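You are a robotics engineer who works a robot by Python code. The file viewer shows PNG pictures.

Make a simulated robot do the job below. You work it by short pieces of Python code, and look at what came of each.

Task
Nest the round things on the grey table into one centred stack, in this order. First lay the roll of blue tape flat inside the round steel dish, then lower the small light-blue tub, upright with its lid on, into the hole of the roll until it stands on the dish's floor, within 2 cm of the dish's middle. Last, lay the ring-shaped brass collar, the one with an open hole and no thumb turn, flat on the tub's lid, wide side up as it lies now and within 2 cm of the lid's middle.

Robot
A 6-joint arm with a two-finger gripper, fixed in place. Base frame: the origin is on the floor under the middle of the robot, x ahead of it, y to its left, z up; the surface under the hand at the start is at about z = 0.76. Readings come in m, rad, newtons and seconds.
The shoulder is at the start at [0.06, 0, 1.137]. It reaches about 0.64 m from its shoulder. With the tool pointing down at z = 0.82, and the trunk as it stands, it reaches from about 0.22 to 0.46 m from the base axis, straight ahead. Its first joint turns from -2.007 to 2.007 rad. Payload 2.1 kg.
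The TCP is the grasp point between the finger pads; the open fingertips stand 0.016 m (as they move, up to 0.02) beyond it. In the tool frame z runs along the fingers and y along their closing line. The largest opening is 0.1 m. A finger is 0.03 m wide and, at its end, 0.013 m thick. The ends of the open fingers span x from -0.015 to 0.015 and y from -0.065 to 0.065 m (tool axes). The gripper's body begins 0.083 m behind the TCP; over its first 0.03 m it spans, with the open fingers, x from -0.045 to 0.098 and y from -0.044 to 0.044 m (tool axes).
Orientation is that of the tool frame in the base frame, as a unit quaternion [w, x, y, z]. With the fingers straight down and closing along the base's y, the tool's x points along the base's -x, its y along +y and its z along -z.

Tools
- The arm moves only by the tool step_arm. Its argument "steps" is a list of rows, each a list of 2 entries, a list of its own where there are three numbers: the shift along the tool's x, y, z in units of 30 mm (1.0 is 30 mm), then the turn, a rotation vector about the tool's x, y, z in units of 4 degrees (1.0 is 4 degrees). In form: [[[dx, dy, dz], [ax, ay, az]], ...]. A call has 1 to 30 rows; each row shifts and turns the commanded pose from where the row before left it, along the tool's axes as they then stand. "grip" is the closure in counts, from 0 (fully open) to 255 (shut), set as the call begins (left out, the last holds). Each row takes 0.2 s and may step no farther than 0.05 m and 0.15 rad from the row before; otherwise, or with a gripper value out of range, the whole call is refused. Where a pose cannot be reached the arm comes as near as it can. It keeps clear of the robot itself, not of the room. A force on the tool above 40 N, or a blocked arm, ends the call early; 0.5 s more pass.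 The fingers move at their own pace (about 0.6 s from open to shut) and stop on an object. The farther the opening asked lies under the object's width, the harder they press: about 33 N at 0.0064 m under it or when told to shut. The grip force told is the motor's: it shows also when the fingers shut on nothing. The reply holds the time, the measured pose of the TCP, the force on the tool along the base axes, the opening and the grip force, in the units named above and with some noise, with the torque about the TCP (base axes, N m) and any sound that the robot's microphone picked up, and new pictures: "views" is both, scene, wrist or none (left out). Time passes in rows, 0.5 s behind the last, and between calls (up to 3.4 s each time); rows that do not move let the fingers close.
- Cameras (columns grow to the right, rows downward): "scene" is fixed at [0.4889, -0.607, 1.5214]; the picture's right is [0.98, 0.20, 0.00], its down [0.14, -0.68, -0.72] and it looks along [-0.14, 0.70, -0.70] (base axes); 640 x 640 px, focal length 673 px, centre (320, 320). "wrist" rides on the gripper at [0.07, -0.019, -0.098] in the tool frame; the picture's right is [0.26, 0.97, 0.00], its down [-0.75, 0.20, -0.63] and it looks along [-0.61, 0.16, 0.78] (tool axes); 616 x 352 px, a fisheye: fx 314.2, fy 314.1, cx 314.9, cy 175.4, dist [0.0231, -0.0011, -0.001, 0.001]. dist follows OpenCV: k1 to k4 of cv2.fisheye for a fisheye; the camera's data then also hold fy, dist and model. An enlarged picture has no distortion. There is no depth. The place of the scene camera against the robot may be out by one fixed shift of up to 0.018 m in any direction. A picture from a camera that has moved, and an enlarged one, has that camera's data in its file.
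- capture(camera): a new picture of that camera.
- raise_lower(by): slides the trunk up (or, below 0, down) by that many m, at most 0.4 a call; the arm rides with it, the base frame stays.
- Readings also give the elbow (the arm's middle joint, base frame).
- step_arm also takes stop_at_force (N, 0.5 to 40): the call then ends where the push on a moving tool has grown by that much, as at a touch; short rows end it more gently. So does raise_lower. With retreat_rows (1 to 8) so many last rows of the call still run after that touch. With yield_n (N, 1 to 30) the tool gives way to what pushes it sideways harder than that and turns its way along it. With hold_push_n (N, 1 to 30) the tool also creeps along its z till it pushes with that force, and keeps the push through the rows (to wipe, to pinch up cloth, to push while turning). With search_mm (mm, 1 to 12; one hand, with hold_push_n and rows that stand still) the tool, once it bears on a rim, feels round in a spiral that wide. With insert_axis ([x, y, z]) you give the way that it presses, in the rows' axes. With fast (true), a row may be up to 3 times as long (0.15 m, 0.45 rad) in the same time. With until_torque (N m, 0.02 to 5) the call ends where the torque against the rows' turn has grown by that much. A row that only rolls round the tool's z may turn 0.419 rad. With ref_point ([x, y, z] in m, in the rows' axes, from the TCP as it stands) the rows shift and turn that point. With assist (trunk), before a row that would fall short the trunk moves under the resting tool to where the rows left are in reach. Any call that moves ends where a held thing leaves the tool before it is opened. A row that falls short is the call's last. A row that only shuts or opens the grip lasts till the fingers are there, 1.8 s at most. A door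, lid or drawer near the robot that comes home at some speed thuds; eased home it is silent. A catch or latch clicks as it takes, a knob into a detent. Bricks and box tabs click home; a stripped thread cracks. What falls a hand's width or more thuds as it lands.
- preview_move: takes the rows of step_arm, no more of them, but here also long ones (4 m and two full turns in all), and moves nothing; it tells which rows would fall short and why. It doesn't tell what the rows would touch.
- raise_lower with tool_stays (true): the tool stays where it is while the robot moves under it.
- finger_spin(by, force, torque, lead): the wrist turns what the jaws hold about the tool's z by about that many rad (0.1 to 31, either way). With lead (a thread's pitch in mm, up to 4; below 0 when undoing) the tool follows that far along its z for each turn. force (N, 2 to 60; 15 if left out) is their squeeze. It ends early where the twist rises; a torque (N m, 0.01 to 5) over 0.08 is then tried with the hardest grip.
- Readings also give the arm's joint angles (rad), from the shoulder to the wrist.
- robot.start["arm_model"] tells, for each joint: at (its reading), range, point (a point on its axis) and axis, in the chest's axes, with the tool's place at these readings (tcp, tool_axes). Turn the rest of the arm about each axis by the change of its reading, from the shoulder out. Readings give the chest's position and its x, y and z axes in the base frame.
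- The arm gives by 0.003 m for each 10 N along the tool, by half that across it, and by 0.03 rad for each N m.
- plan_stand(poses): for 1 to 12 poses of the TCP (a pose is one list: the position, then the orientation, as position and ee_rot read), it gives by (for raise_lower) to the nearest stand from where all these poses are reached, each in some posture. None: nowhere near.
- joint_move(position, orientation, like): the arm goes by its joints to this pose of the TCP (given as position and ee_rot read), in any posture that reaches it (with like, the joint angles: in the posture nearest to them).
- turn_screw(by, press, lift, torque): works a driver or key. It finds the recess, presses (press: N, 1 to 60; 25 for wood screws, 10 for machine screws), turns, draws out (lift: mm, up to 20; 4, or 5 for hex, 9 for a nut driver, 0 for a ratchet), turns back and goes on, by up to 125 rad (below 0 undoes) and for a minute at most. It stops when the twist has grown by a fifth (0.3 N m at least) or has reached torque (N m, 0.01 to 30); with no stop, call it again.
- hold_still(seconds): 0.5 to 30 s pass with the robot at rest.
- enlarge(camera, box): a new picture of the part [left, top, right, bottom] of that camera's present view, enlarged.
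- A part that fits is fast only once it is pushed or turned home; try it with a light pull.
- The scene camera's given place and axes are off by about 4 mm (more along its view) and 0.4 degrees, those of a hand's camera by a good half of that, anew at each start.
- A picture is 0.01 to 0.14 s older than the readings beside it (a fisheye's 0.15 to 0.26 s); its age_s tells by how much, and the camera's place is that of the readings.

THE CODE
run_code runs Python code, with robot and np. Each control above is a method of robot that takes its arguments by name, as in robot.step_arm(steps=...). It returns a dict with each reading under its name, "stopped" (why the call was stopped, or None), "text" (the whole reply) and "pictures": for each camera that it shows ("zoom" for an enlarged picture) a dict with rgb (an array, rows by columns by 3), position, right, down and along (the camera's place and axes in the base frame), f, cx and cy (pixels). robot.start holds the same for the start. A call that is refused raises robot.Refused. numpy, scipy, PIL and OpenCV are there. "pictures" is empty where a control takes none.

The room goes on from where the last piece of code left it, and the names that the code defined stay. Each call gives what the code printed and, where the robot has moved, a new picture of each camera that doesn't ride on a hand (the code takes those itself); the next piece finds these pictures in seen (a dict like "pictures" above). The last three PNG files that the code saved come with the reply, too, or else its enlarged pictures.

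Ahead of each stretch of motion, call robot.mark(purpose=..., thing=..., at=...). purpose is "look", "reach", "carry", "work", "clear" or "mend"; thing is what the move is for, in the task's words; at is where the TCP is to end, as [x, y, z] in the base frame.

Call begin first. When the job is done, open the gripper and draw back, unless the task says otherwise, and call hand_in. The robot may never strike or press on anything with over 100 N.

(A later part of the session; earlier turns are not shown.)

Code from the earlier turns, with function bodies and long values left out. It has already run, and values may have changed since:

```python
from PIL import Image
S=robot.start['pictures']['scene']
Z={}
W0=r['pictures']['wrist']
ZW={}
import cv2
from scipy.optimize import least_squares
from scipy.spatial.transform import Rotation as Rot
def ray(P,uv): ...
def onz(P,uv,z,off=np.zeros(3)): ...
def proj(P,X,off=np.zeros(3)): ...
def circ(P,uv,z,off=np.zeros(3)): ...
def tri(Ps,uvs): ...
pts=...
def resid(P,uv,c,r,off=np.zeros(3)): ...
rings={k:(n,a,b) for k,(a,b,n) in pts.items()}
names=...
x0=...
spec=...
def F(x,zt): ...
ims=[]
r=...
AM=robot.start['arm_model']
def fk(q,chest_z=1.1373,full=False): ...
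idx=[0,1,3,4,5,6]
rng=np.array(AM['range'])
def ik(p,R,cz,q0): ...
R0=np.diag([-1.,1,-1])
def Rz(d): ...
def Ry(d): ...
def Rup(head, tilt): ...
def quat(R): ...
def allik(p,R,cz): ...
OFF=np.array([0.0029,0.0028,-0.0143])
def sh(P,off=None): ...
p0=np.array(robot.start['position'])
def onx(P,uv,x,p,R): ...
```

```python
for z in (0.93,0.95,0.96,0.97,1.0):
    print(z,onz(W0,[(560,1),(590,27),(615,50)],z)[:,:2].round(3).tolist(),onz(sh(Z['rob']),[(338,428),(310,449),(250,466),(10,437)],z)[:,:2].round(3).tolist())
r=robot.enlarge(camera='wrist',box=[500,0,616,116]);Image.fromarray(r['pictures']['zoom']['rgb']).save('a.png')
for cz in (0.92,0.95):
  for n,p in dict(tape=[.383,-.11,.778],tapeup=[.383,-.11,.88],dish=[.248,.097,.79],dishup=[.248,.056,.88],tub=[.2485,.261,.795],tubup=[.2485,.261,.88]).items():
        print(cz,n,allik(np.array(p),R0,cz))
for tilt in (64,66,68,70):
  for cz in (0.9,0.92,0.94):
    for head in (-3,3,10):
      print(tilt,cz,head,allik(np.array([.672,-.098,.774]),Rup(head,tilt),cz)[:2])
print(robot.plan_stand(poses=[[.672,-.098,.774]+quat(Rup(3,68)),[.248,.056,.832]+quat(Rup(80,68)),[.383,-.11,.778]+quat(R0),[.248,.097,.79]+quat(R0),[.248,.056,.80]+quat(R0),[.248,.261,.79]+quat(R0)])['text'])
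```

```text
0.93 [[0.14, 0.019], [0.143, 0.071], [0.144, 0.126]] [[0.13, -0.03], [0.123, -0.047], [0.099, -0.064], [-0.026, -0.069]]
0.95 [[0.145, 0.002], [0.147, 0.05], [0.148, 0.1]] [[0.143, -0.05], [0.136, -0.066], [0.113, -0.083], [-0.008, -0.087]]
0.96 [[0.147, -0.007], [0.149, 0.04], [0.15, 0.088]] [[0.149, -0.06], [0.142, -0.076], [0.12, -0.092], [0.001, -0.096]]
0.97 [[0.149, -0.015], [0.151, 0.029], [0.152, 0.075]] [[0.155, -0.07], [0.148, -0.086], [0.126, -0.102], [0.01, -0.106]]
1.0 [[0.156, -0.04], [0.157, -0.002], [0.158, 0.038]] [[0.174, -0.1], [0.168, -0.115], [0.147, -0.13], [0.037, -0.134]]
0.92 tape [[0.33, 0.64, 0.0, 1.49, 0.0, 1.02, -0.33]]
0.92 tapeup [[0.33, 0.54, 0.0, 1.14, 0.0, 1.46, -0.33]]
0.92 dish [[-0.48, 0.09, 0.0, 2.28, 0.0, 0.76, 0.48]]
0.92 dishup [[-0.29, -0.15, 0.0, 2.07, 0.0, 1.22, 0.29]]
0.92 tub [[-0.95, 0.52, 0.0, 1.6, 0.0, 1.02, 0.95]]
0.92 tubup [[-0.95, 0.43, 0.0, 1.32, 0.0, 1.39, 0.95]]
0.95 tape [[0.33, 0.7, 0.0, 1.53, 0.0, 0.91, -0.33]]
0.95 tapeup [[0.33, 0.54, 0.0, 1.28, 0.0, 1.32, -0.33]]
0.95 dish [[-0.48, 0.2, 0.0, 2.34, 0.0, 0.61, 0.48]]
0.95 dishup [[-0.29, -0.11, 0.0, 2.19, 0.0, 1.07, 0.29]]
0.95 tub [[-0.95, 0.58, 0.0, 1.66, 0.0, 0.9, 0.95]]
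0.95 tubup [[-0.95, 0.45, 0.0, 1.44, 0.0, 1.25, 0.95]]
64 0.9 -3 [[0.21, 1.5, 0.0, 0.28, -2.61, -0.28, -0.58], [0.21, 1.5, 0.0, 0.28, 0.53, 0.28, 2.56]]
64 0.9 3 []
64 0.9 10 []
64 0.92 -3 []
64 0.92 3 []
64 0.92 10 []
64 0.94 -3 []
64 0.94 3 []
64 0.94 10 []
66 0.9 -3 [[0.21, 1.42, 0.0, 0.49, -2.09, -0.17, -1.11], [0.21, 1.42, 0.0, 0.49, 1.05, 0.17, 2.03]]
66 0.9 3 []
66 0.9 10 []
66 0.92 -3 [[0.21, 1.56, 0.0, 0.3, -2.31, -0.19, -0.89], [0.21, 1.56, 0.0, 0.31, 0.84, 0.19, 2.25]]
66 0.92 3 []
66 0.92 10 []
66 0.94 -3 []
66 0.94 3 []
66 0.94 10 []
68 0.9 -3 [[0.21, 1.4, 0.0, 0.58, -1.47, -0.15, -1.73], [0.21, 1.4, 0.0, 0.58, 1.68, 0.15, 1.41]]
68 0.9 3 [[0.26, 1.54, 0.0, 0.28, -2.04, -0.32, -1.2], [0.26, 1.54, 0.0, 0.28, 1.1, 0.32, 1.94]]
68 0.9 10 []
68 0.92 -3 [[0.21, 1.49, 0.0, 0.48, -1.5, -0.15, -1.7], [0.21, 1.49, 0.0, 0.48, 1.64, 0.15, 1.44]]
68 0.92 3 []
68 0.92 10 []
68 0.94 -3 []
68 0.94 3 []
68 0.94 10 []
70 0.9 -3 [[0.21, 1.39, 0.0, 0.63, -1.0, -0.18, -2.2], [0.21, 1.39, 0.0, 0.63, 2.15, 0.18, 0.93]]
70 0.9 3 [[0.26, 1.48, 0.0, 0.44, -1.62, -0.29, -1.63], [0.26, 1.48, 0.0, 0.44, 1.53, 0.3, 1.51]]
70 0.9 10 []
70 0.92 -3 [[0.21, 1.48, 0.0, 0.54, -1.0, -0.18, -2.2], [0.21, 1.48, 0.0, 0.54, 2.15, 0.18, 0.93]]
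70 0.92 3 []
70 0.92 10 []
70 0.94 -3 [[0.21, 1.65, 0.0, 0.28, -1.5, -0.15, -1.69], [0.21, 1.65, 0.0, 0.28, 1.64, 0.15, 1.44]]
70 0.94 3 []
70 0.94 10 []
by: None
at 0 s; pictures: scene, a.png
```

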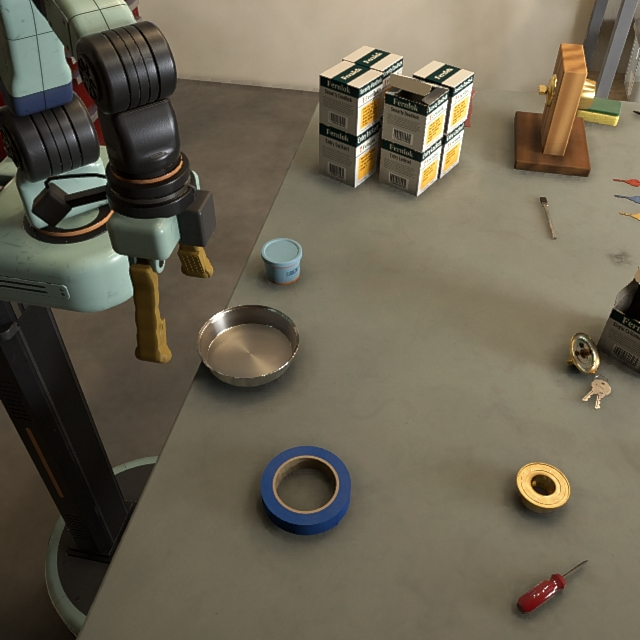

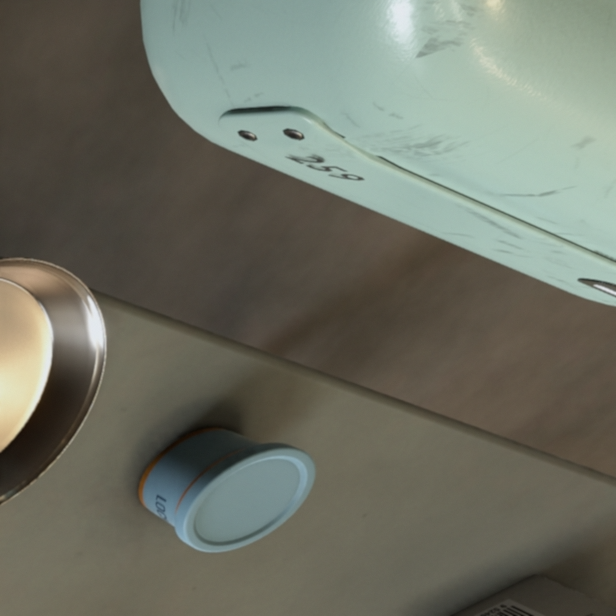

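```python
for tilt in (66,68,70,73,76,80):
    print(tilt,[ (h,robot.plan_stand(poses=[[.672,-.098,.774]+quat(Rup(h,tilt))])['text']) for h in (-15,-9,-5,-2,1)])
for h in (60,75,90,105):
    print(h,robot.plan_stand(poses=[[.672,-.098,.774]+quat(Rup(-3,72)),[.248,.056,.832]+quat(Rup(h,72))])['text'])
print(robot.plan_stand(poses=[[.672,-.098,.774]+quat(Rup(-3,72)),[.248,.056,.832]+quat(Rup(90,72)),[.383,-.11,.778]+quat(R0),[.248,.097,.79]+quat(R0),[.248,.056,.80]+quat(R0),[.248,.056,.86]+quat(R0),[.248,.261,.79]+quat(R0)])['text'])
```

```text
66 [(-15, 'by: None'), (-9, 'by: None'), (-5, 'by: None'), (-2, 'by: None'), (1, 'by: None')]
68 [(-15, 'by: None'), (-9, 'by: None'), (-5, 'by: None'), (-2, 'by: None'), (1, 'by: None')]
70 [(-15, 'by: None'), (-9, 'by: None'), (-5, 'by: None'), (-2, 'by: None'), (1, 'by: None')]
73 [(-15, 'by: None'), (-9, 'by: None'), (-5, 'by: None'), (-2, 'by: None'), (1, 'by: None')]
76 [(-15, 'by: None'), (-9, 'by: None'), (-5, 'by: None'), (-2, 'by: None'), (1, 'by: None')]
80 [(-15, 'by: None'), (-9, 'by: None'), (-5, 'by: None'), (-2, 'by: None'), (1, 'by: None')]
60 by: None
75 by: None
90 by: None
105 by: None
by: None
at 0 s; pictures: scene
```

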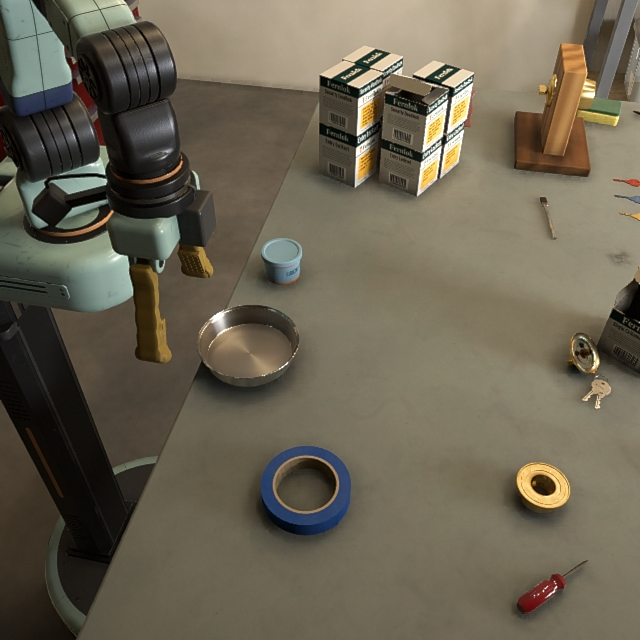

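```python
import time
def ps(p,R):return robot.plan_stand(poses=[list(map(float,p))+quat(R)])['text']
t=time.time()
for tilt in (50,60,70,80,90):
    print(tilt,[(x,ps([x,-.098*(x-.06)/.612,.774],Rup(-5,tilt))) for x in (.55,.6,.63,.65,.66,.67)],time.time()-t)
print([ (x,ps([x,0,.82],R0)) for x in (.44,.46,.47,.48)])
def cur(r):
    q=r['ee_rot'];return np.array(r['position']),Rot.from_quat([q[1],q[2],q[3],q[0]]).as_matrix()
def rows_from(poses,p,R):
    rows=[]
    for pp,RR in poses:
        rows.append([(R.T@(pp-p)/0.03).tolist(),(np.degrees(Rot.from_matrix(R.T@RR).as_rotvec())/4).tolist()]);p,R=pp,RR
    return rows
p,R=cur(robot.start)
print(robot.preview_move(steps=rows_from([(np.array([.672,-.098,.774]),Rup(-3,72))],p,R))['text'])
```

```text
50 [(0.55, 'by: -0.2'), (0.6, 'by: -0.2'), (0.63, 'by: None'), (0.65, 'by: None'), (0.66, 'by: None'), (0.67, 'by: None')] 0.6828742027282715
60 [(0.55, 'by: -0.3'), (0.6, 'by: -0.2'), (0.63, 'by: -0.2'), (0.65, 'by: None'), (0.66, 'by: None'), (0.67, 'by: None')] 1.3867766857147217
70 [(0.55, 'by: -0.3'), (0.6, 'by: -0.3'), (0.63, 'by: -0.3'), (0.65, 'by: -0.3'), (0.66, 'by: -0.3'), (0.67, 'by: None')] 2.088622808456421
80 [(0.55, 'by: -0.4'), (0.6, 'by: -0.4'), (0.63, 'by: -0.3'), (0.65, 'by: -0.3'), (0.66, 'by: -0.3'), (0.67, 'by: -0.3')] 2.7790720462799072
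90 [(0.55, 'by: -0.5'), (0.6, 'by: -0.4'), (0.63, 'by: -0.4'), (0.65, 'by: -0.3'), (0.66, 'by: -0.3'), (0.67, 'by: -0.4')] 3.6184566020965576
[(0.44, 'by: -0.1'), (0.46, 'by: -0.1'), (0.47, 'by: None'), (0.48, 'by: None')]
would fall short: row 1 (row 1: the arm is stretched; short by 0.084 m and 0.489 rad; the last pose is in reach with the trunk moved by -0.2 m; with assist the robot looks for a place from which the rows are in reach)
at 0 s; pictures: scene
```

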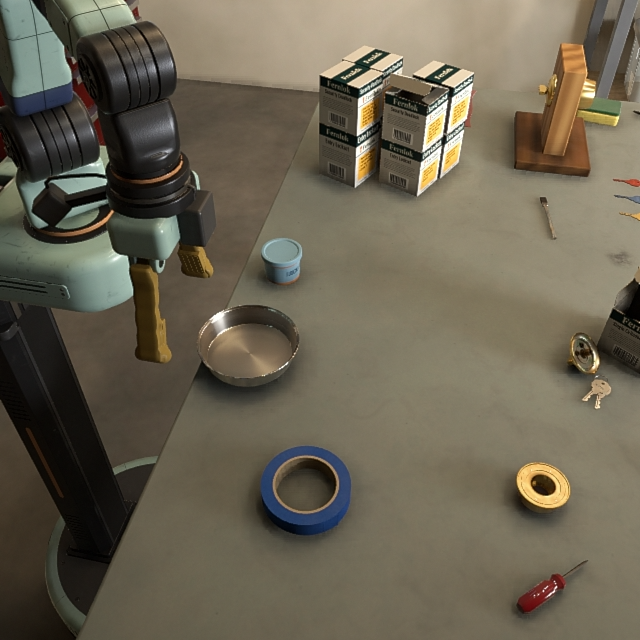

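```python
from scipy.spatial.transform import Slerp
def path(p,R,wps,R1=None,step=0.03,rstep=0.10,blend=0.03,nmin=3):
    P=np.array([p]+[np.array(w,float) for w in wps]);R1=R if R1 is None else R1
    pts_=[P[0]]
    for i in range(1,len(P)-1):
        a,b=P[i-1]-P[i],P[i+1]-P[i];la,lb=np.linalg.norm(a),np.linalg.norm(b)
        A=P[i]+a/la*min(blend,la/2);B=P[i]+b/lb*min(blend,lb/2)
        pts_+=[(1-t)**2*A+2*t*(1-t)*P[i]+t*t*B for t in np.linspace(0,1,9)]
    pts_.append(P[-1]);pts_=np.array(pts_)
    s=np.r_[0,np.cumsum(np.linalg.norm(np.diff(pts_,axis=0),axis=1)+1e-9)]
    ang=np.linalg.norm(Rot.from_matrix(R.T@R1).as_rotvec())
    n=int(min(30,max(nmin,np.ceil(1.3*max(s[-1]/step,ang/rstep)))))
    t=np.arange(1,n+1)/n;u=0.4*t+0.6*(3*t**2-2*t**3)
    sl=Slerp([0,1],Rot.from_matrix([R,R1]))
    return [(np.array([np.interp(k*s[-1],s,pts_[:,j]) for j in range(3)]),sl(min(k,1)).as_matrix()) for k in u]
def show(r):
    print({k:r.get(k) for k in ('stopped','time_s','position','ee_rot','ft_force','moment','grip_width','gripper_force','joint angles','chest position')})
    extra=[l for l in r['text'].split('\n') if l.split(':')[0] not in robot.start]
    if extra:print(extra)
LAST=robot.start
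def go(wps,R1=None,hold=0,pk={},**kw):
    global LAST
    p,R=cur(LAST)
    rows=rows_from(path(p,R,wps,R1,**pk),p,R)+[[[0,0,0],[0,0,0]]]*hold
    pv=robot.preview_move(steps=rows)['text']
    if 'would fall short' in pv and 'no row' not in pv.lower() and 'none' not in pv.lower():
        print('PREVIEW',pv);return None
    LAST=robot.step_arm(steps=rows,**kw);show(LAST);return LAST
def save(P,n,s=1):
    im=Image.fromarray(P['rgb']);im.resize((int(im.width*s),int(im.height*s)),Image.LANCZOS).save(n)
print(robot.preview_move(steps=[[[0,0,1],[0,0,0]]])['text'])
robot.mark(purpose='reach',thing='roll of blue tape',at=[0.383,-0.110,0.780])
LAST=robot.raise_lower(by=-0.21);show(LAST)
r=go([[0.383,-0.110,0.83]],R0,grip=140,views='wrist')
W1=r['pictures']['wrist'];save(W1,'w.png',2)
```

```text
every row is in reach
{'stopped': None, 'time_s': 3.1, 'position': [0.2679, -0.1811, 0.884], 'ee_rot': [0.001, 0.0, 1.0, 0.0], 'ft_force': [-0.2, -1.2, -0.4], 'moment': [0.0, 0.0, -0.01], 'grip_width': 0.1, 'gripper_force': 0.0, 'joint angles': [0.721, 0.208, 0.0, 1.663, 0.0, 1.271, -0.721], 'chest position': [0.0001, -0.0001, 0.9269]}
{'stopped': None, 'time_s': 5.1, 'position': [0.3839, -0.112, 0.8284], 'ee_rot': [0.001, 0.0, 1.0, -0.001], 'ft_force': [0.0, -0.2, -0.4], 'moment': [-0.02, -0.01, 0.01], 'grip_width': 0.045, 'gripper_force': 0.1, 'joint angles': [0.332, 0.565, 0.0, 1.381, -0.002, 1.196, -0.33], 'chest position': [-0.0, -0.0001, 0.9269]}
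["joints allow a turn about the tool's z of: [3.316, -2.618]"]
at 5 s; pictures: scene, w.png
```

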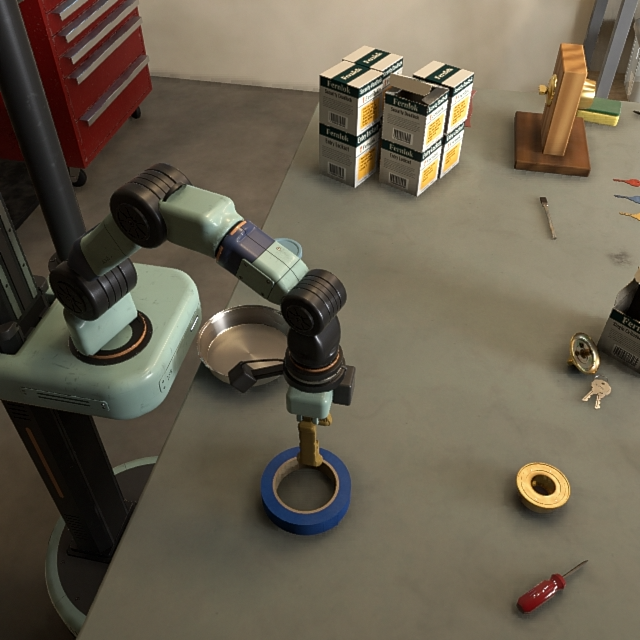

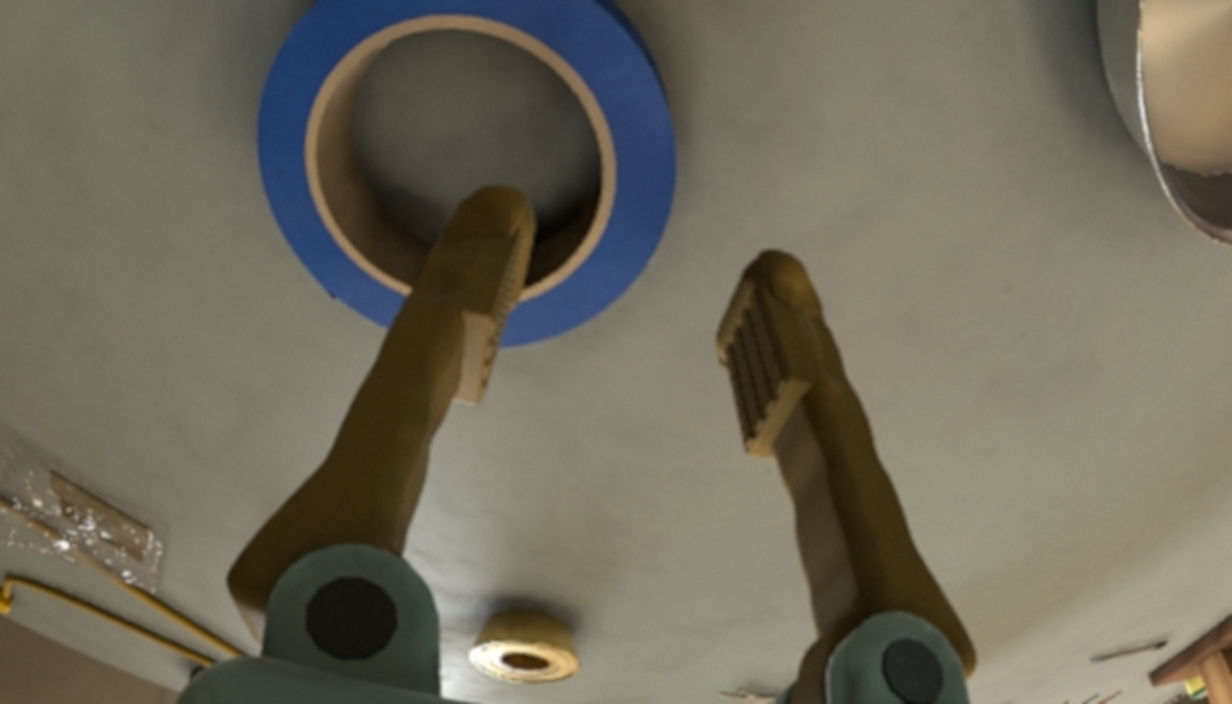

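```python
from scipy.ndimage import map_coordinates,gaussian_filter
def ring3(c,r,n=90,a0=0,a1=360):
    a=np.radians(np.linspace(a0,a1,n,endpoint=False));return np.c_[c[0]+r*np.cos(a),c[1]+r*np.sin(a),np.full(n,c[2])]
def edges(P,c,r,w=0.003,n=120,chan=None,sign=0,a0=0,a1=360,thr=0):
    im=P['rgb'].astype(float)
    g=gaussian_filter(im.mean(2) if chan is None else im@np.array(chan,float),1.0)
    rs=np.linspace(r-w,r+w,61)
    U=np.stack([proj(P,ring3(c,x,n,a0,a1)) for x in rs],1)
    H,Wd=g.shape;out=[]
    for u in U:
        if u.min()<2 or u[:,0].max()>Wd-3 or u[:,1].max()>H-3:continue
        v=map_coordinates(g,[u[:,1]-.5,u[:,0]-.5],order=1);d=np.gradient(v)/ (np.linalg.norm(u[1]-u[0]))
        d=np.abs(d) if sign==0 else sign*d;k=d.argmax()
        if 1<k<59 and d[k]>thr:out.append(u[k])
    return np.array(out)
def fit3(obs,x0):
    s=least_squares(lambda x:np.concatenate([resid(P,u,x[:3],x[3]) for P,u in obs]),x0,loss='cauchy',f_scale=2e-4)
    return s.x.round(4),round(float(np.median(np.abs(s.fun))),5)
def fit2(P,u,z,x0):
    s=least_squares(lambda x:resid(P,u,np.array([x[0],x[1],z]),x[2]),x0,loss='cauchy',f_scale=2e-4)
    return s.x.round(4),round(float(np.median(np.abs(s.fun))),5)
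def overlay(P,rs,s=1):
    im=cv2.resize(P['rgb'],None,fx=s,fy=s,interpolation=cv2.INTER_CUBIC).copy()
    for c,r in rs:
        for u in proj(P,ring3(c,r,72)):
            if np.all(np.abs(u)<5000):cv2.circle(im,(int(u[0]*s),int(u[1]*s)),1,(255,0,0),-1)
    return im
zt1=robot.enlarge(camera='wrist',box=[125,0,345,200])['pictures']['zoom']
zc1=robot.enlarge(camera='wrist',box=[228,282,298,352])['pictures']['zoom']
c=[.3828,-.1572,.775]
e0=edges(ZW['tape'],c,.0416,chan=[-1,0,1],sign=1,thr=5);e1=edges(zt1,c,.0416,w=.005,chan=[-1,0,1],sign=1,thr=5)
x,err=fit3([(ZW['tape'],e0),(zt1,e1)],c+[.0416]);print(x,err,len(e0),len(e1))
for z in (.772,.775,.778,.781):print(z,fit2(ZW['tape'],e0,z,[.38,-.157,.04]),fit2(zt1,e1,z,[.38,-.157,.04]))
Image.fromarray(overlay(zt1,[(x[:3],x[3]),(x[:3],x[3]*.0565/.0416)])).save('a.png')
Image.fromarray(overlay(zc1,[([.6742,-.0978,.773],.0327)])).save('b.png')
```

```text
[ 0.3811 -0.1575  0.7793  0.0412] 0.0001 120 87
0.772 (array([ 0.3844, -0.1567,  0.042 ]), 4e-05) (array([ 0.3882, -0.1597,  0.0442]), 5e-05)
0.775 (array([ 0.383 , -0.1571,  0.0417]), 4e-05) (array([ 0.3867, -0.1591,  0.0433]), 5e-05)
0.778 (array([ 0.3817, -0.1574,  0.0414]), 4e-05) (array([ 0.3852, -0.1585,  0.0425]), 5e-05)
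0.781 (array([ 0.3803, -0.1577,  0.0411]), 4e-05) (array([ 0.3838, -0.1579,  0.0416]), 4e-05)
at 5 s; pictures: a.png, b.png
```

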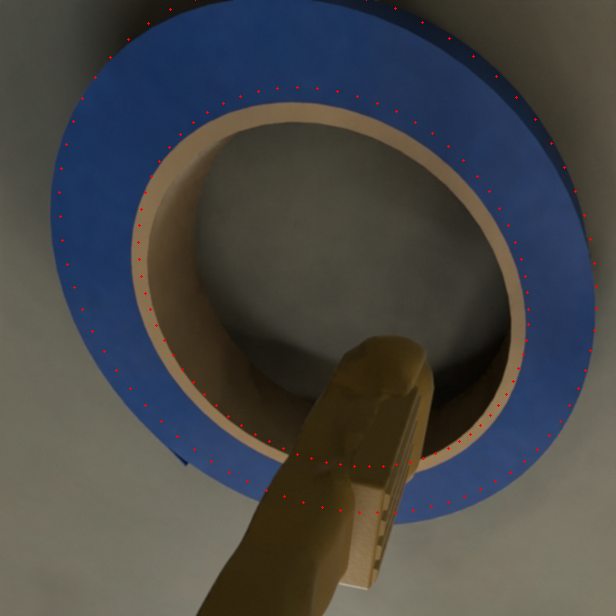

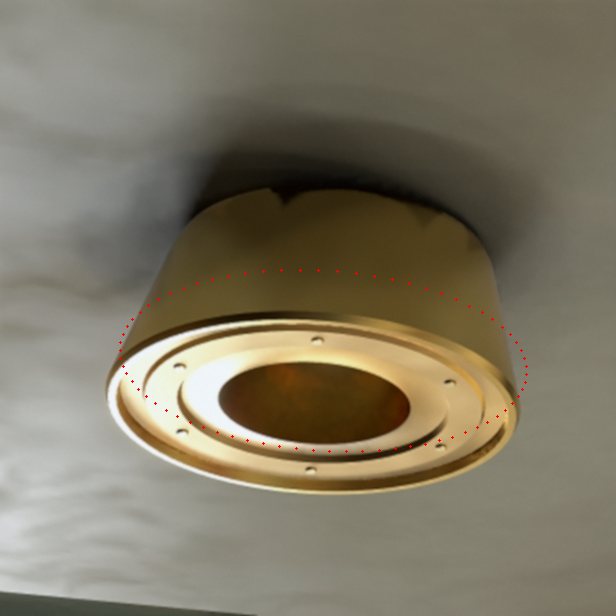

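```python
OBS=[] # (ring, picture, uv, view id, weight)
def add(k,P,uv,v):
    uv=np.array(uv,float)
    if len(uv):OBS.append((k,P,uv,v))
for k,(n,a,b) in rings.items():
    add(k,Z[n],a,'s');add(k,ZW[n],b,'w0')
add('tape_core',ZW['tape'],e0[::10],'w0')
xx,_=fit2(zt1,e1,.781,[.38,-.157,.04]);good=np.abs(resid(zt1,e1,np.r_[xx[:2],.781],xx[2]))<3e-4
add('tape_core',zt1,e1[good][::6],'w1')
add('tape_out',zt1,[(51,215),(596,310),(400,524)],'w1')
add('collar',zc1,[(310,315),(106,398),(521,418),(320,494)],'w1')
add('collar_bot',zc1,[(335,189),(225,198),(450,216)],'w1')
VR={'w0':cur(robot.start)[1],'w1':cur(LAST)[1]}
def corr(P,v,cam):
    Q=dict(P)
    if v=='s':dp,dr=cam['s'][:3],cam['s'][3:]
    else:
        R=VR[v];e=cam.get(v,np.zeros(6));dp=R@cam['w'][:3]+e[:3];dr=R@cam['w'][3:]+e[3:]
    M=Rot.from_rotvec(dr).as_matrix();Q['position']=P['position']+dp
    for a in ('right','down','along'):Q[a]=M@P[a]
    return Q
def bundle(prior={}):
    global PAR,CAM
    vs=['s','w']+list(VR);N=len(names)
    def un(x):return dict(zip(names,x[:N])),{v:x[N+6*i:N+6*i+6] for i,v in enumerate(vs)}
    def f(x):
        p,cam=un(x);o=[]
        for k,P,uv,v in OBS:
            n=k.split('_')[0];h,r=spec[k];c=np.array([p[n+'_x'],p[n+'_y'],p['zt']+(p[h] if h else 0)])
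            o+=list(resid(corr(P,v,cam),uv,c,p[r])/(6e-4 if k in('tub_in',) or 'bot' in k else 3e-4))
        o+=list(cam['s']/np.r_[[.011]*3,[.005]*3])+list(cam['w']/np.r_[[.002]*3,[.004]*3])
        for v in VR:o+=list(cam[v]/np.r_[[.0007]*3,[.002]*3])
        for k,(m,sd) in prior.items():o.append((p[k]-m)/sd)
        return np.array(o)
    s=least_squares(f,np.r_[x0,np.zeros(6*len(vs))],x_scale=.001)
    PAR,CAM=un(s.x);sd=np.sqrt(np.diag(np.linalg.pinv(s.jac.T@s.jac)))
    print({k:(round(float(v),4),round(float(e),4)) for (k,v),e in zip(PAR.items(),sd)});print({k:v.round(4).tolist() for k,v in CAM.items()},s.fun.std())
bundle()
print(fk(LAST['joint angles'],LAST['chest position'][2]))
```

```text
{'ox': (2.7788, 0.0), 'oy': (-21.6646, 0.0), 'oz': (-6.2981, 0.0), 'zt': (0.7588, 0.0024), 'tape_x': (0.3821, 0.0021), 'tape_y': (-0.1575, 0.0021), 'dish_x': (0.2499, 0.0022), 'dish_y': (0.0516, 0.0023), 'tub_x': (0.2508, 0.0024), 'tub_y': (0.2519, 0.003), 'collar_x': (0.6702, 0.0026), 'collar_y': (-0.099, 0.0025), 'tape_h': (0.0244, 0.0005), 'dish_h': (0.04, 0.0008), 'floor_h': (0.0106, 0.0008), 'tub_h': (0.05, 0.0009), 'collar_h': (0.0228, 0.0004), 'tape_ro': (0.0558, 0.0002), 'tape_rc': (0.041, 0.0002), 'tape_ri': (0.0378, 0.0002), 'dish_rr': (0.0746, 0.0003), 'dish_rf': (0.0634, 0.0003), 'dish_rb': (0.0573, 0.0006), 'tub_ri': (0.0297, 0.0002), 'tub_rb': (0.0298, 0.0008), 'collar_r': (0.0324, 0.0001), 'collar_rb': (0.0264, 0.0004)}
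{'s': [-0.0015, 0.0099, -0.0111, -0.0039, -0.0038, 0.0002], 'w': [-0.0, -0.0003, -0.0004, -0.0027, -0.0017, 0.0021], 'w0': [0.0007, -0.0, 0.0003, 0.0006, -0.0014, -0.0018], 'w1': [-0.0007, -0.0, -0.0003, 0.0001, 0.001, 0.0012]} 0.8082492879327324
(array([ 0.38199937, -0.11148374,  0.82936485]), array([[-0.9999988 ,  0.00119161, -0.00105095],
       [ 0.00119331,  0.999998  , -0.00163729],
       [ 0.00104897, -0.0016386 , -0.99999813]]))
at 5 s; pictures: none, as the robot has not moved
```

```python
robot.mark(purpose='reach',thing='roll of blue tape',at=[0.383,-0.112,0.787])
go([[0.383,-0.112,0.787]],R0,pk=dict(step=.015))
LAST=robot.step_arm(steps=[[[0,0,0],[0,0,0]]],grip=255,views='wrist');show(LAST)
G1=LAST;save(LAST['pictures']['wrist'],'w.png',2)
save(robot.enlarge(camera='scene',box=[245,420,365,540])['pictures']['zoom'],'a.png')
```

```text
{'stopped': None, 'time_s': 6.5, 'position': [0.3805, -0.1116, 0.7875], 'ee_rot': [0.0, 0.0, 1.0, -0.001], 'ft_force': [0.2, 0.2, 0.6], 'moment': [0.01, 0.0, -0.01], 'grip_width': 0.045, 'gripper_force': 0.0, 'joint angles': [0.333, 0.623, 0.0, 1.494, -0.003, 1.025, -0.332], 'chest position': [0.0001, -0.0, 0.9269]}
["joints allow a turn about the tool's z of: [3.316, -2.618]"]
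{'stopped': None, 'time_s': 7.6, 'position': [0.3808, -0.1115, 0.7875], 'ee_rot': [-0.001, -0.001, 1.0, 0.001], 'ft_force': [0.6, -0.7, -0.4], 'moment': [-0.04, 0.02, 0.03], 'grip_width': 0.0183, 'gripper_force': 33.0, 'joint angles': [0.335, 0.627, 0.0, 1.491, 0.0, 1.028, -0.335], 'chest position': [0.0002, -0.0, 0.9269]}
['mean force: [0.41, -0.03, 0.12]', "joints allow a turn about the tool's z of: [3.316, -2.618]"]
at 8 s; pictures: scene, w.png, a.png
```

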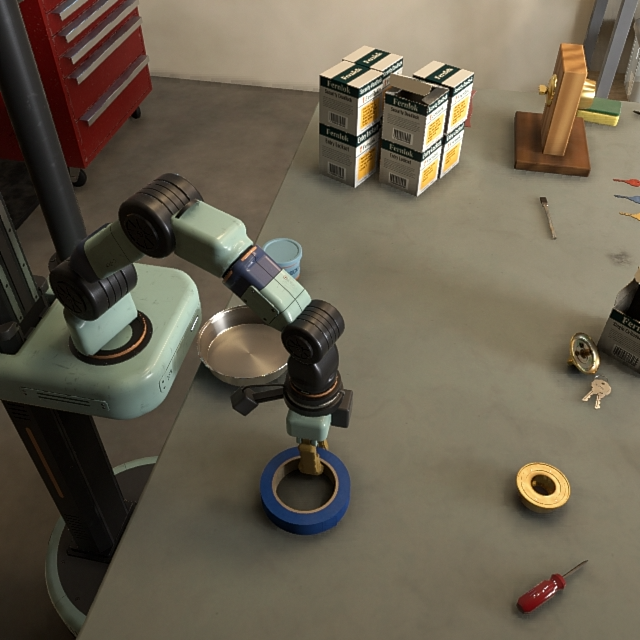

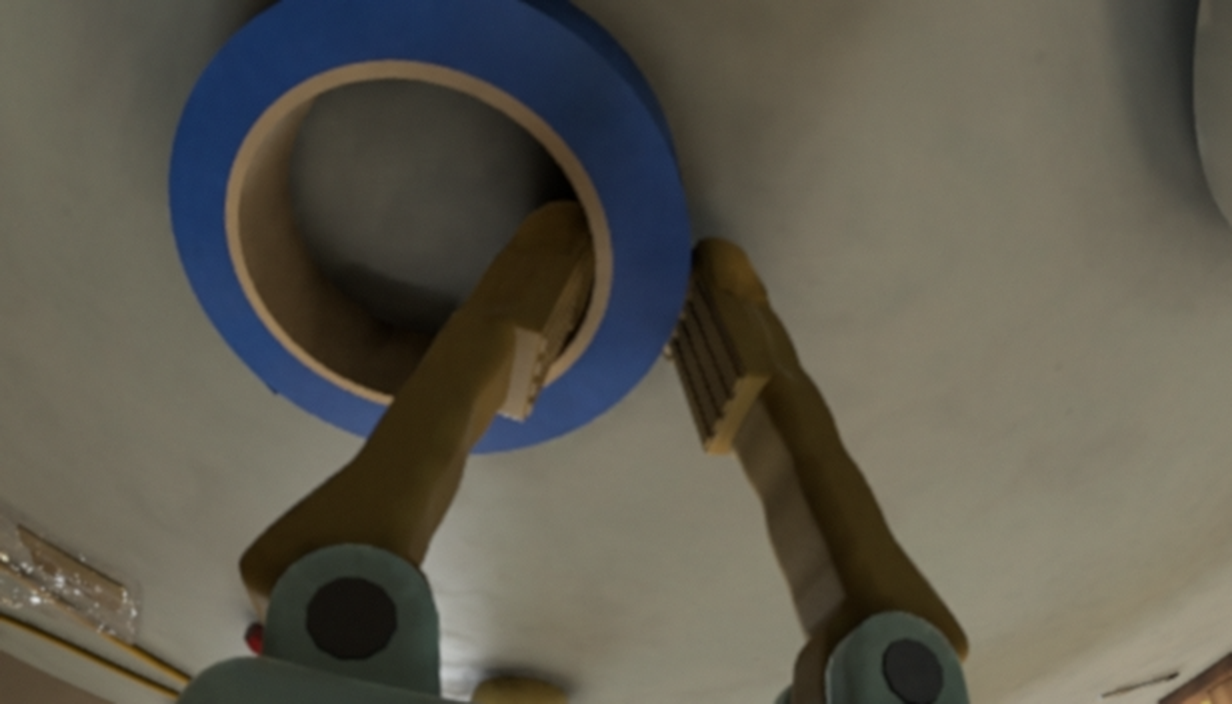

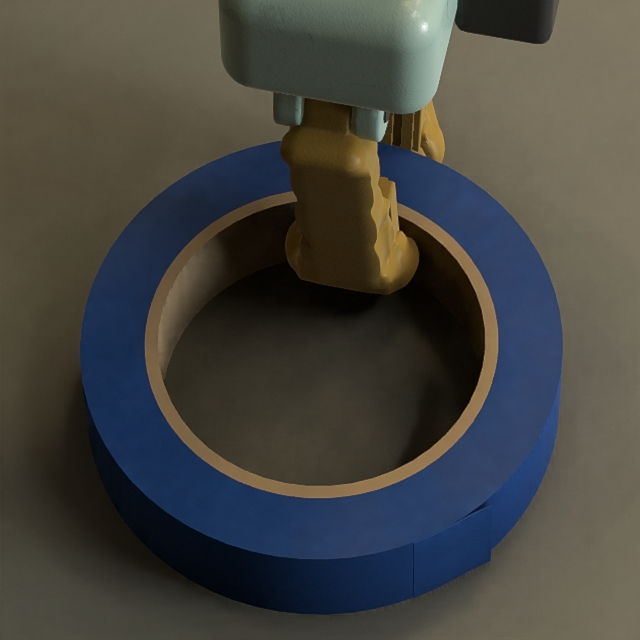

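```python
ztg=robot.enlarge(camera='wrist',box=[80,0,356,240])['pictures']['zoom']
CMD=(np.array([0.381,-0.1115,0.7877]),R0.copy())
def go(wps,R1=None,hold=0,pk={},**kw):
    global LAST,CMD
    p,R=CMD
    ps_=path(p,R,wps,R1,**pk)
    rows=rows_from(ps_,p,R)+[[[0,0,0],[0,0,0]]]*hold
    pv=robot.preview_move(steps=rows)['text']
    if not pv.startswith('every row'):
        print('PREVIEW',pv);return None
    LAST=robot.step_arm(steps=rows,**kw);show(LAST)
    CMD=ps_[-1] if not LAST['stopped'] else (cur(LAST)[0],ps_[-1][1])
    return LAST
robot.mark(purpose='carry',thing='roll of blue tape',at=[0.250,0.092,0.798])
r=go([[0.381,-0.1115,0.86],[0.250,0.092,0.86],[0.250,0.092,0.838]],hold=2,pk=dict(blend=.04))
W2=robot.capture(camera='wrist')['pictures']['wrist'];save(W2,'w.png',2)
zd2=robot.enlarge(camera='scene',box=[185,275,315,405])['pictures']['zoom'];save(zd2,'a.png')
zt2=robot.enlarge(camera='wrist',box=[80,0,380,260])['pictures']['zoom'];save(zt2,'b.png')
```

```text
{'stopped': 'stopped in row 8: the held thing left the tool; the commanded pose is now the measured one', 'time_s': 9.4, 'position': [0.3257, -0.0264, 0.8627], 'ee_rot': [0.001, 0.0, 1.0, -0.002], 'ft_force': [0.0, 0.5, 0.0], 'moment': [-0.05, -0.01, 0.01], 'grip_width': 0.0, 'gripper_force': 29.9, 'joint angles': [0.098, 0.19, 0.0, 1.794, -0.003, 1.155, -0.096], 'chest position': [-0.0, 0.0002, 0.9269]}
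["joints allow a turn about the tool's z of: [2.967, -2.793]", 'stopped in row 8: the held thing left the tool; the commanded pose is now the measured one']
at 9 s; pictures: scene, w.png, a.png, b.png
```

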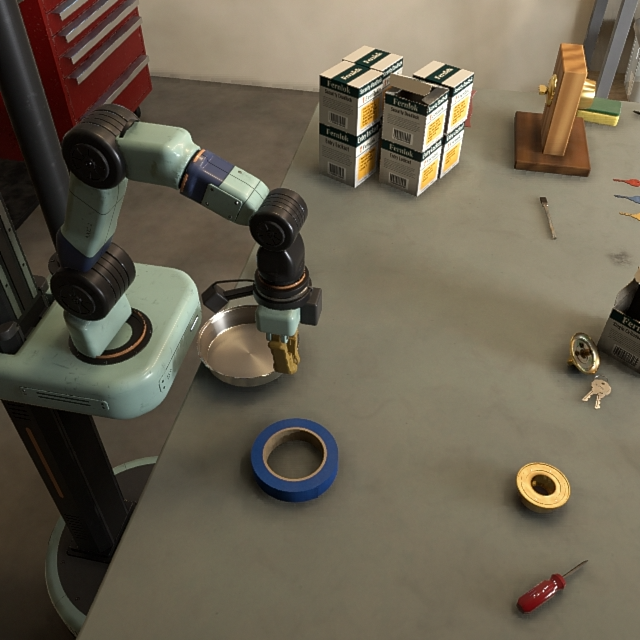

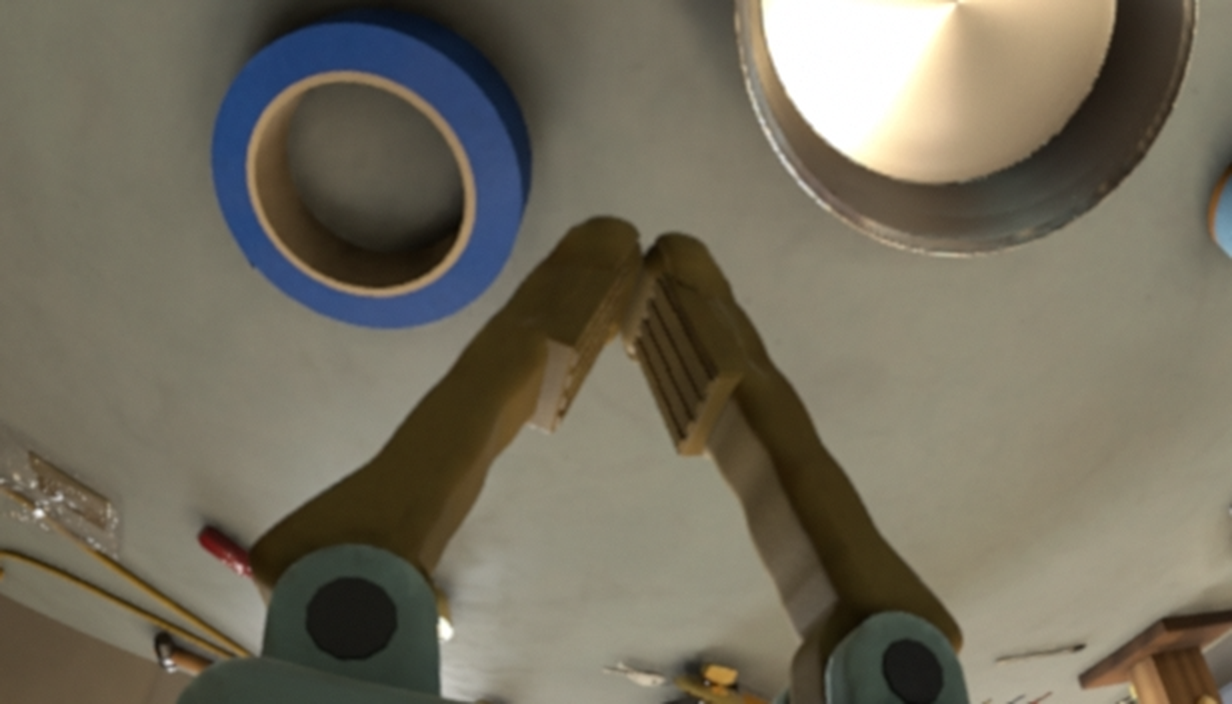

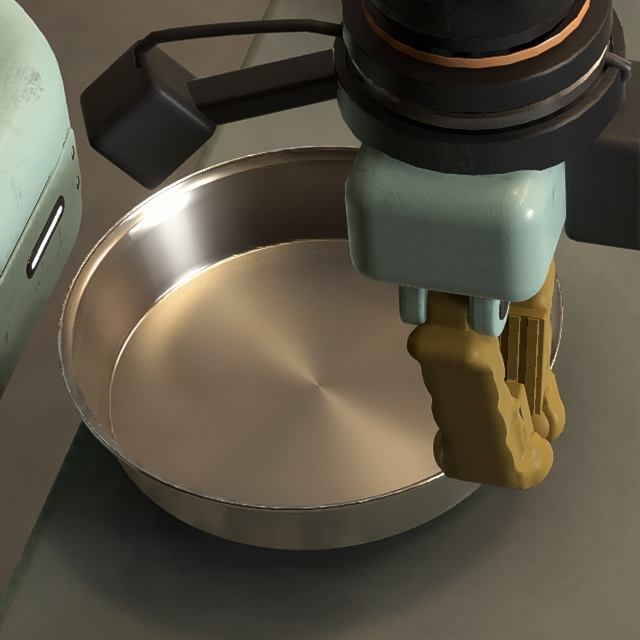

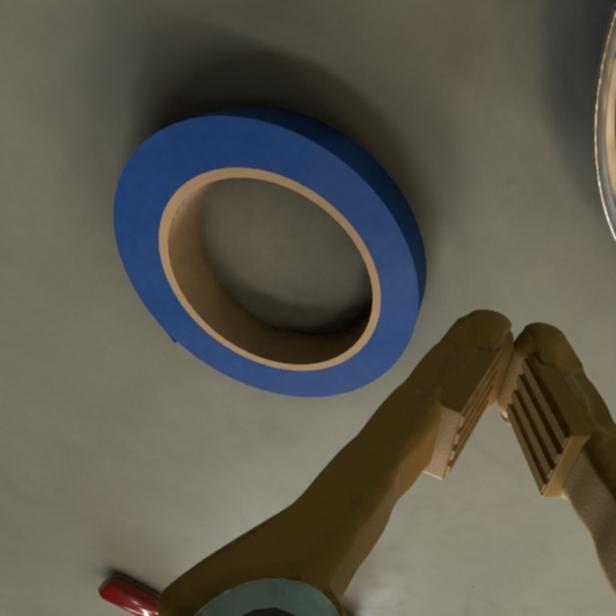

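```python
save(ztg,'a.png',1.5)
pg,Rg=cur(G1)
eg=edges(ztg,[.381,-.1575,.783],.041,w=.005,chan=[-1,0,1],sign=1,thr=5)
for z in (.779,.781,.783,.785):print(z,fit2(ztg,eg,z,[.38,-.157,.04]))
print(ztg['position'],pg)
print(circ(zt2,[(235,167),(159,245),(381,295),(305,371)],.783))
e2=edges(zt2,[.359,-.123,.783],.041,w=.007,chan=[-1,0,1],sign=1,thr=5)
for z in (.779,.781,.783,.785):print(z,fit2(zt2,e2,z,[.36,-.123,.04]))
zf=robot.enlarge(camera='wrist',box=[240,95,390,245])['pictures']['zoom'];save(zf,'b.png',1.5)
zfs=robot.enlarge(camera='scene',box=[250,315,320,385])['pictures']['zoom'];save(zfs,'c.png')
print(G1['text'])
```

```text
0.779 (array([ 0.3842, -0.1576,  0.0424]), 5e-05)
0.781 (array([ 0.3828, -0.1571,  0.0416]), 5e-05)
0.783 (array([ 0.3814, -0.1566,  0.0408]), 5e-05)
0.785 (array([ 0.3801, -0.1561,  0.04  ]), 5e-05)
[ 0.3111 -0.1298  0.8857] [ 0.3808 -0.1115  0.7875]
(array([ 0.3554, -0.1116,  0.0411]), 2e-05)
0.779 (array([ 0.3576, -0.1131,  0.0419]), 7e-05)
0.781 (array([ 0.3565, -0.1124,  0.0414]), 7e-05)
0.783 (array([ 0.3554, -0.1117,  0.041 ]), 7e-05)
0.785 (array([ 0.3543, -0.1109,  0.0405]), 7e-05)
time_s: 7.6
position: [0.3808, -0.1115, 0.7875]
ee_rot: [-0.001, -0.001, 1.0, 0.001]
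ft_force: [0.6, -0.7, -0.4]
mean force: [0.41, -0.03, 0.12]
moment: [-0.04, 0.02, 0.03]
grip_width: 0.0183
gripper_force: 33.0
joint angles: [0.335, 0.627, 0.0, 1.491, 0.0, 1.028, -0.335]
elbow: [0.2027, -0.0503, 1.085]
joints allow a turn about the tool's z of: [3.316, -2.618]
trunk travel left (down, up): [-0.562, 0.428]
chest position: [0.0002, -0.0, 0.9269]
chest axes: [[1.0, 0.0, -0.0001], [0.0, 1.0, -0.0001], [0.0001, 0.0001, 1.0]]
at 9 s; pictures: a.png, b.png, c.png
```

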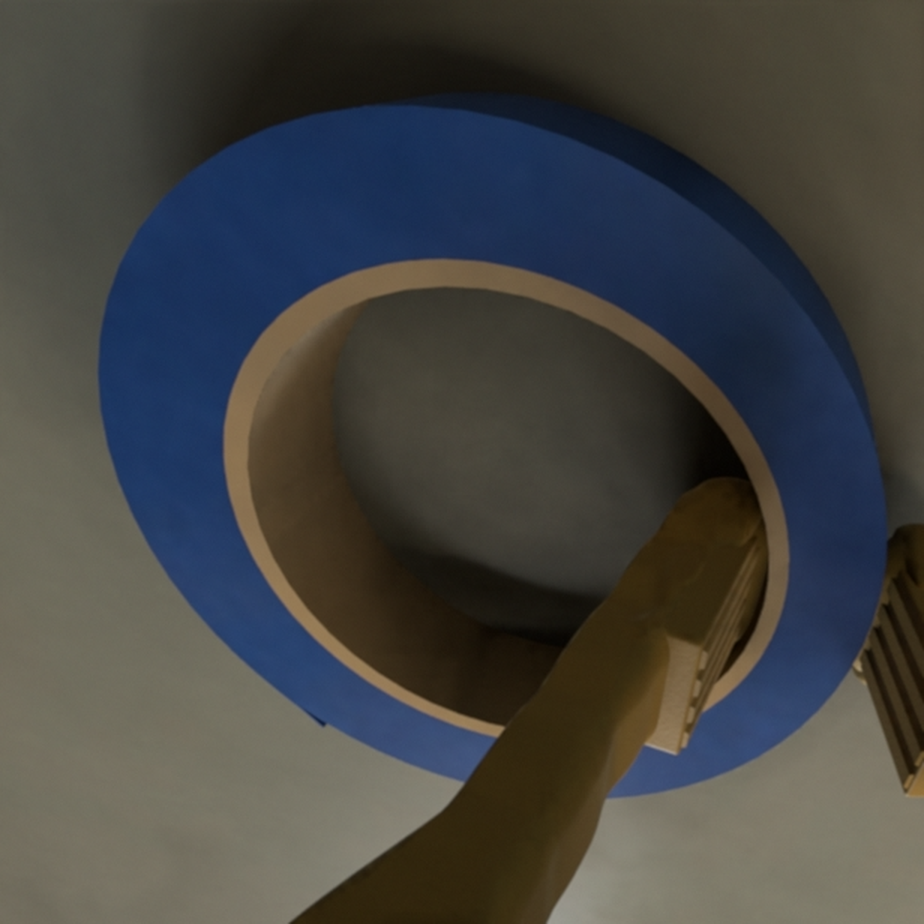

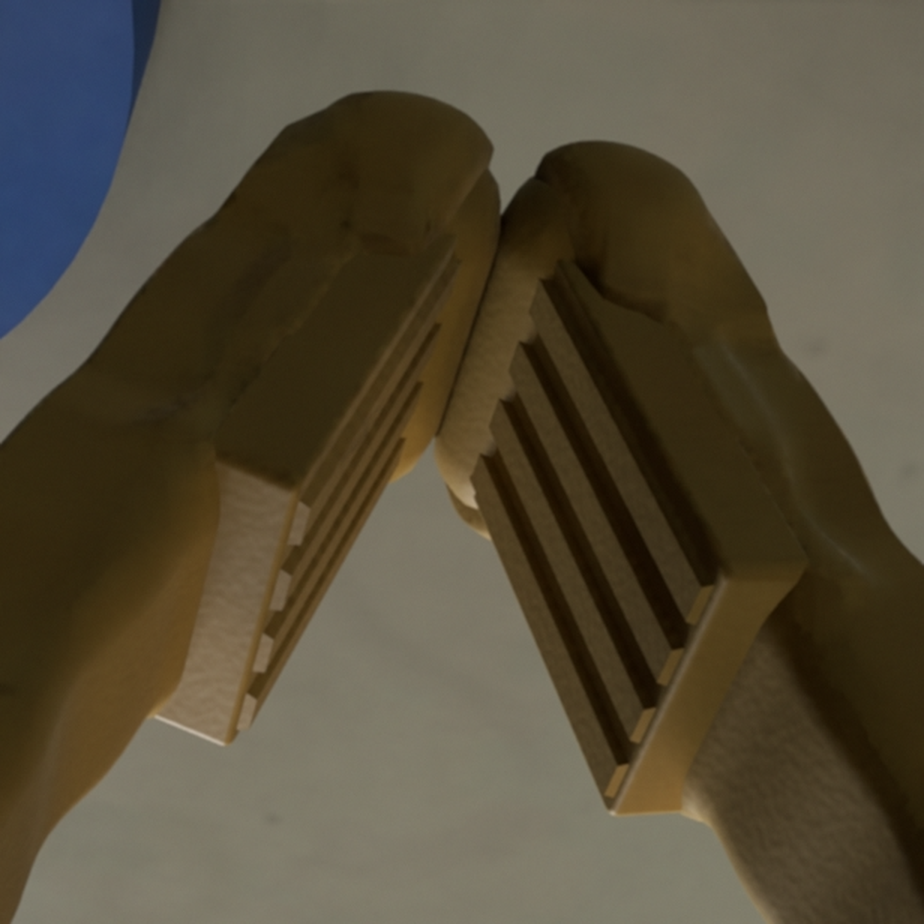

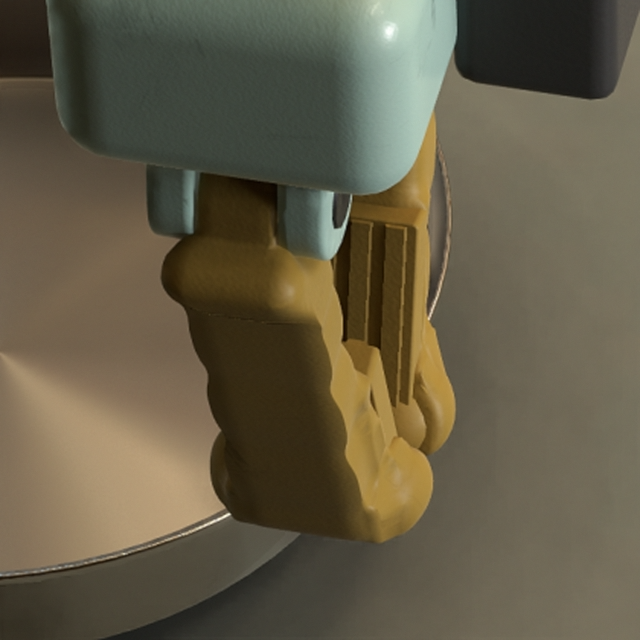

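```python
p1=W1['position']-VR['w1']@np.array([.07,-.019,-.098])
print(onx(W1,np.array([(490,187),(470,195),(450,222),(430,255),(412,290),(370,378),(325,460),(232,565)])/2,.011,p1,VR['w1']))
print(onx(W1,np.array([(785,251),(803,262),(815,285),(822,310),(850,385),(880,460),(910,540),(972,650)])/2,.011,p1,VR['w1']))
VR['w2']=cur(LAST)[1]
zd=robot.enlarge(camera='wrist',box=[360,0,605,140])['pictures']['zoom']
cr=[PAR['dish_x'],PAR['dish_y'],PAR['zt']+PAR['dish_h']];cf=[PAR['dish_x'],PAR['dish_y'],PAR['zt']+PAR['floor_h']]
Image.fromarray(overlay(corr(zd,'w2',CAM),[(cr,PAR['dish_rr']),(cf,PAR['dish_rf']),(cf,0)],1.5)).save('a.png')
```

```text
[[ 0.011  -0.0338  0.0233]
 [ 0.011  -0.037   0.0177]
 [ 0.011  -0.0381  0.0052]
 [ 0.011  -0.0386 -0.0073]
 [ 0.011  -0.0387 -0.0182]
 [ 0.011  -0.0388 -0.0392]
 [ 0.011  -0.0398 -0.054 ]
 [ 0.011  -0.0451 -0.0702]]
[[ 0.011   0.0338  0.0263]
 [ 0.011   0.0377  0.0232]
 [ 0.011   0.0382  0.0138]
 [ 0.011   0.0373  0.004 ]
 [ 0.011   0.0368 -0.019 ]
 [ 0.011   0.0373 -0.0366]
 [ 0.011   0.0377 -0.0518]
 [ 0.011   0.0426 -0.0695]]
at 9 s; pictures: a.png
```

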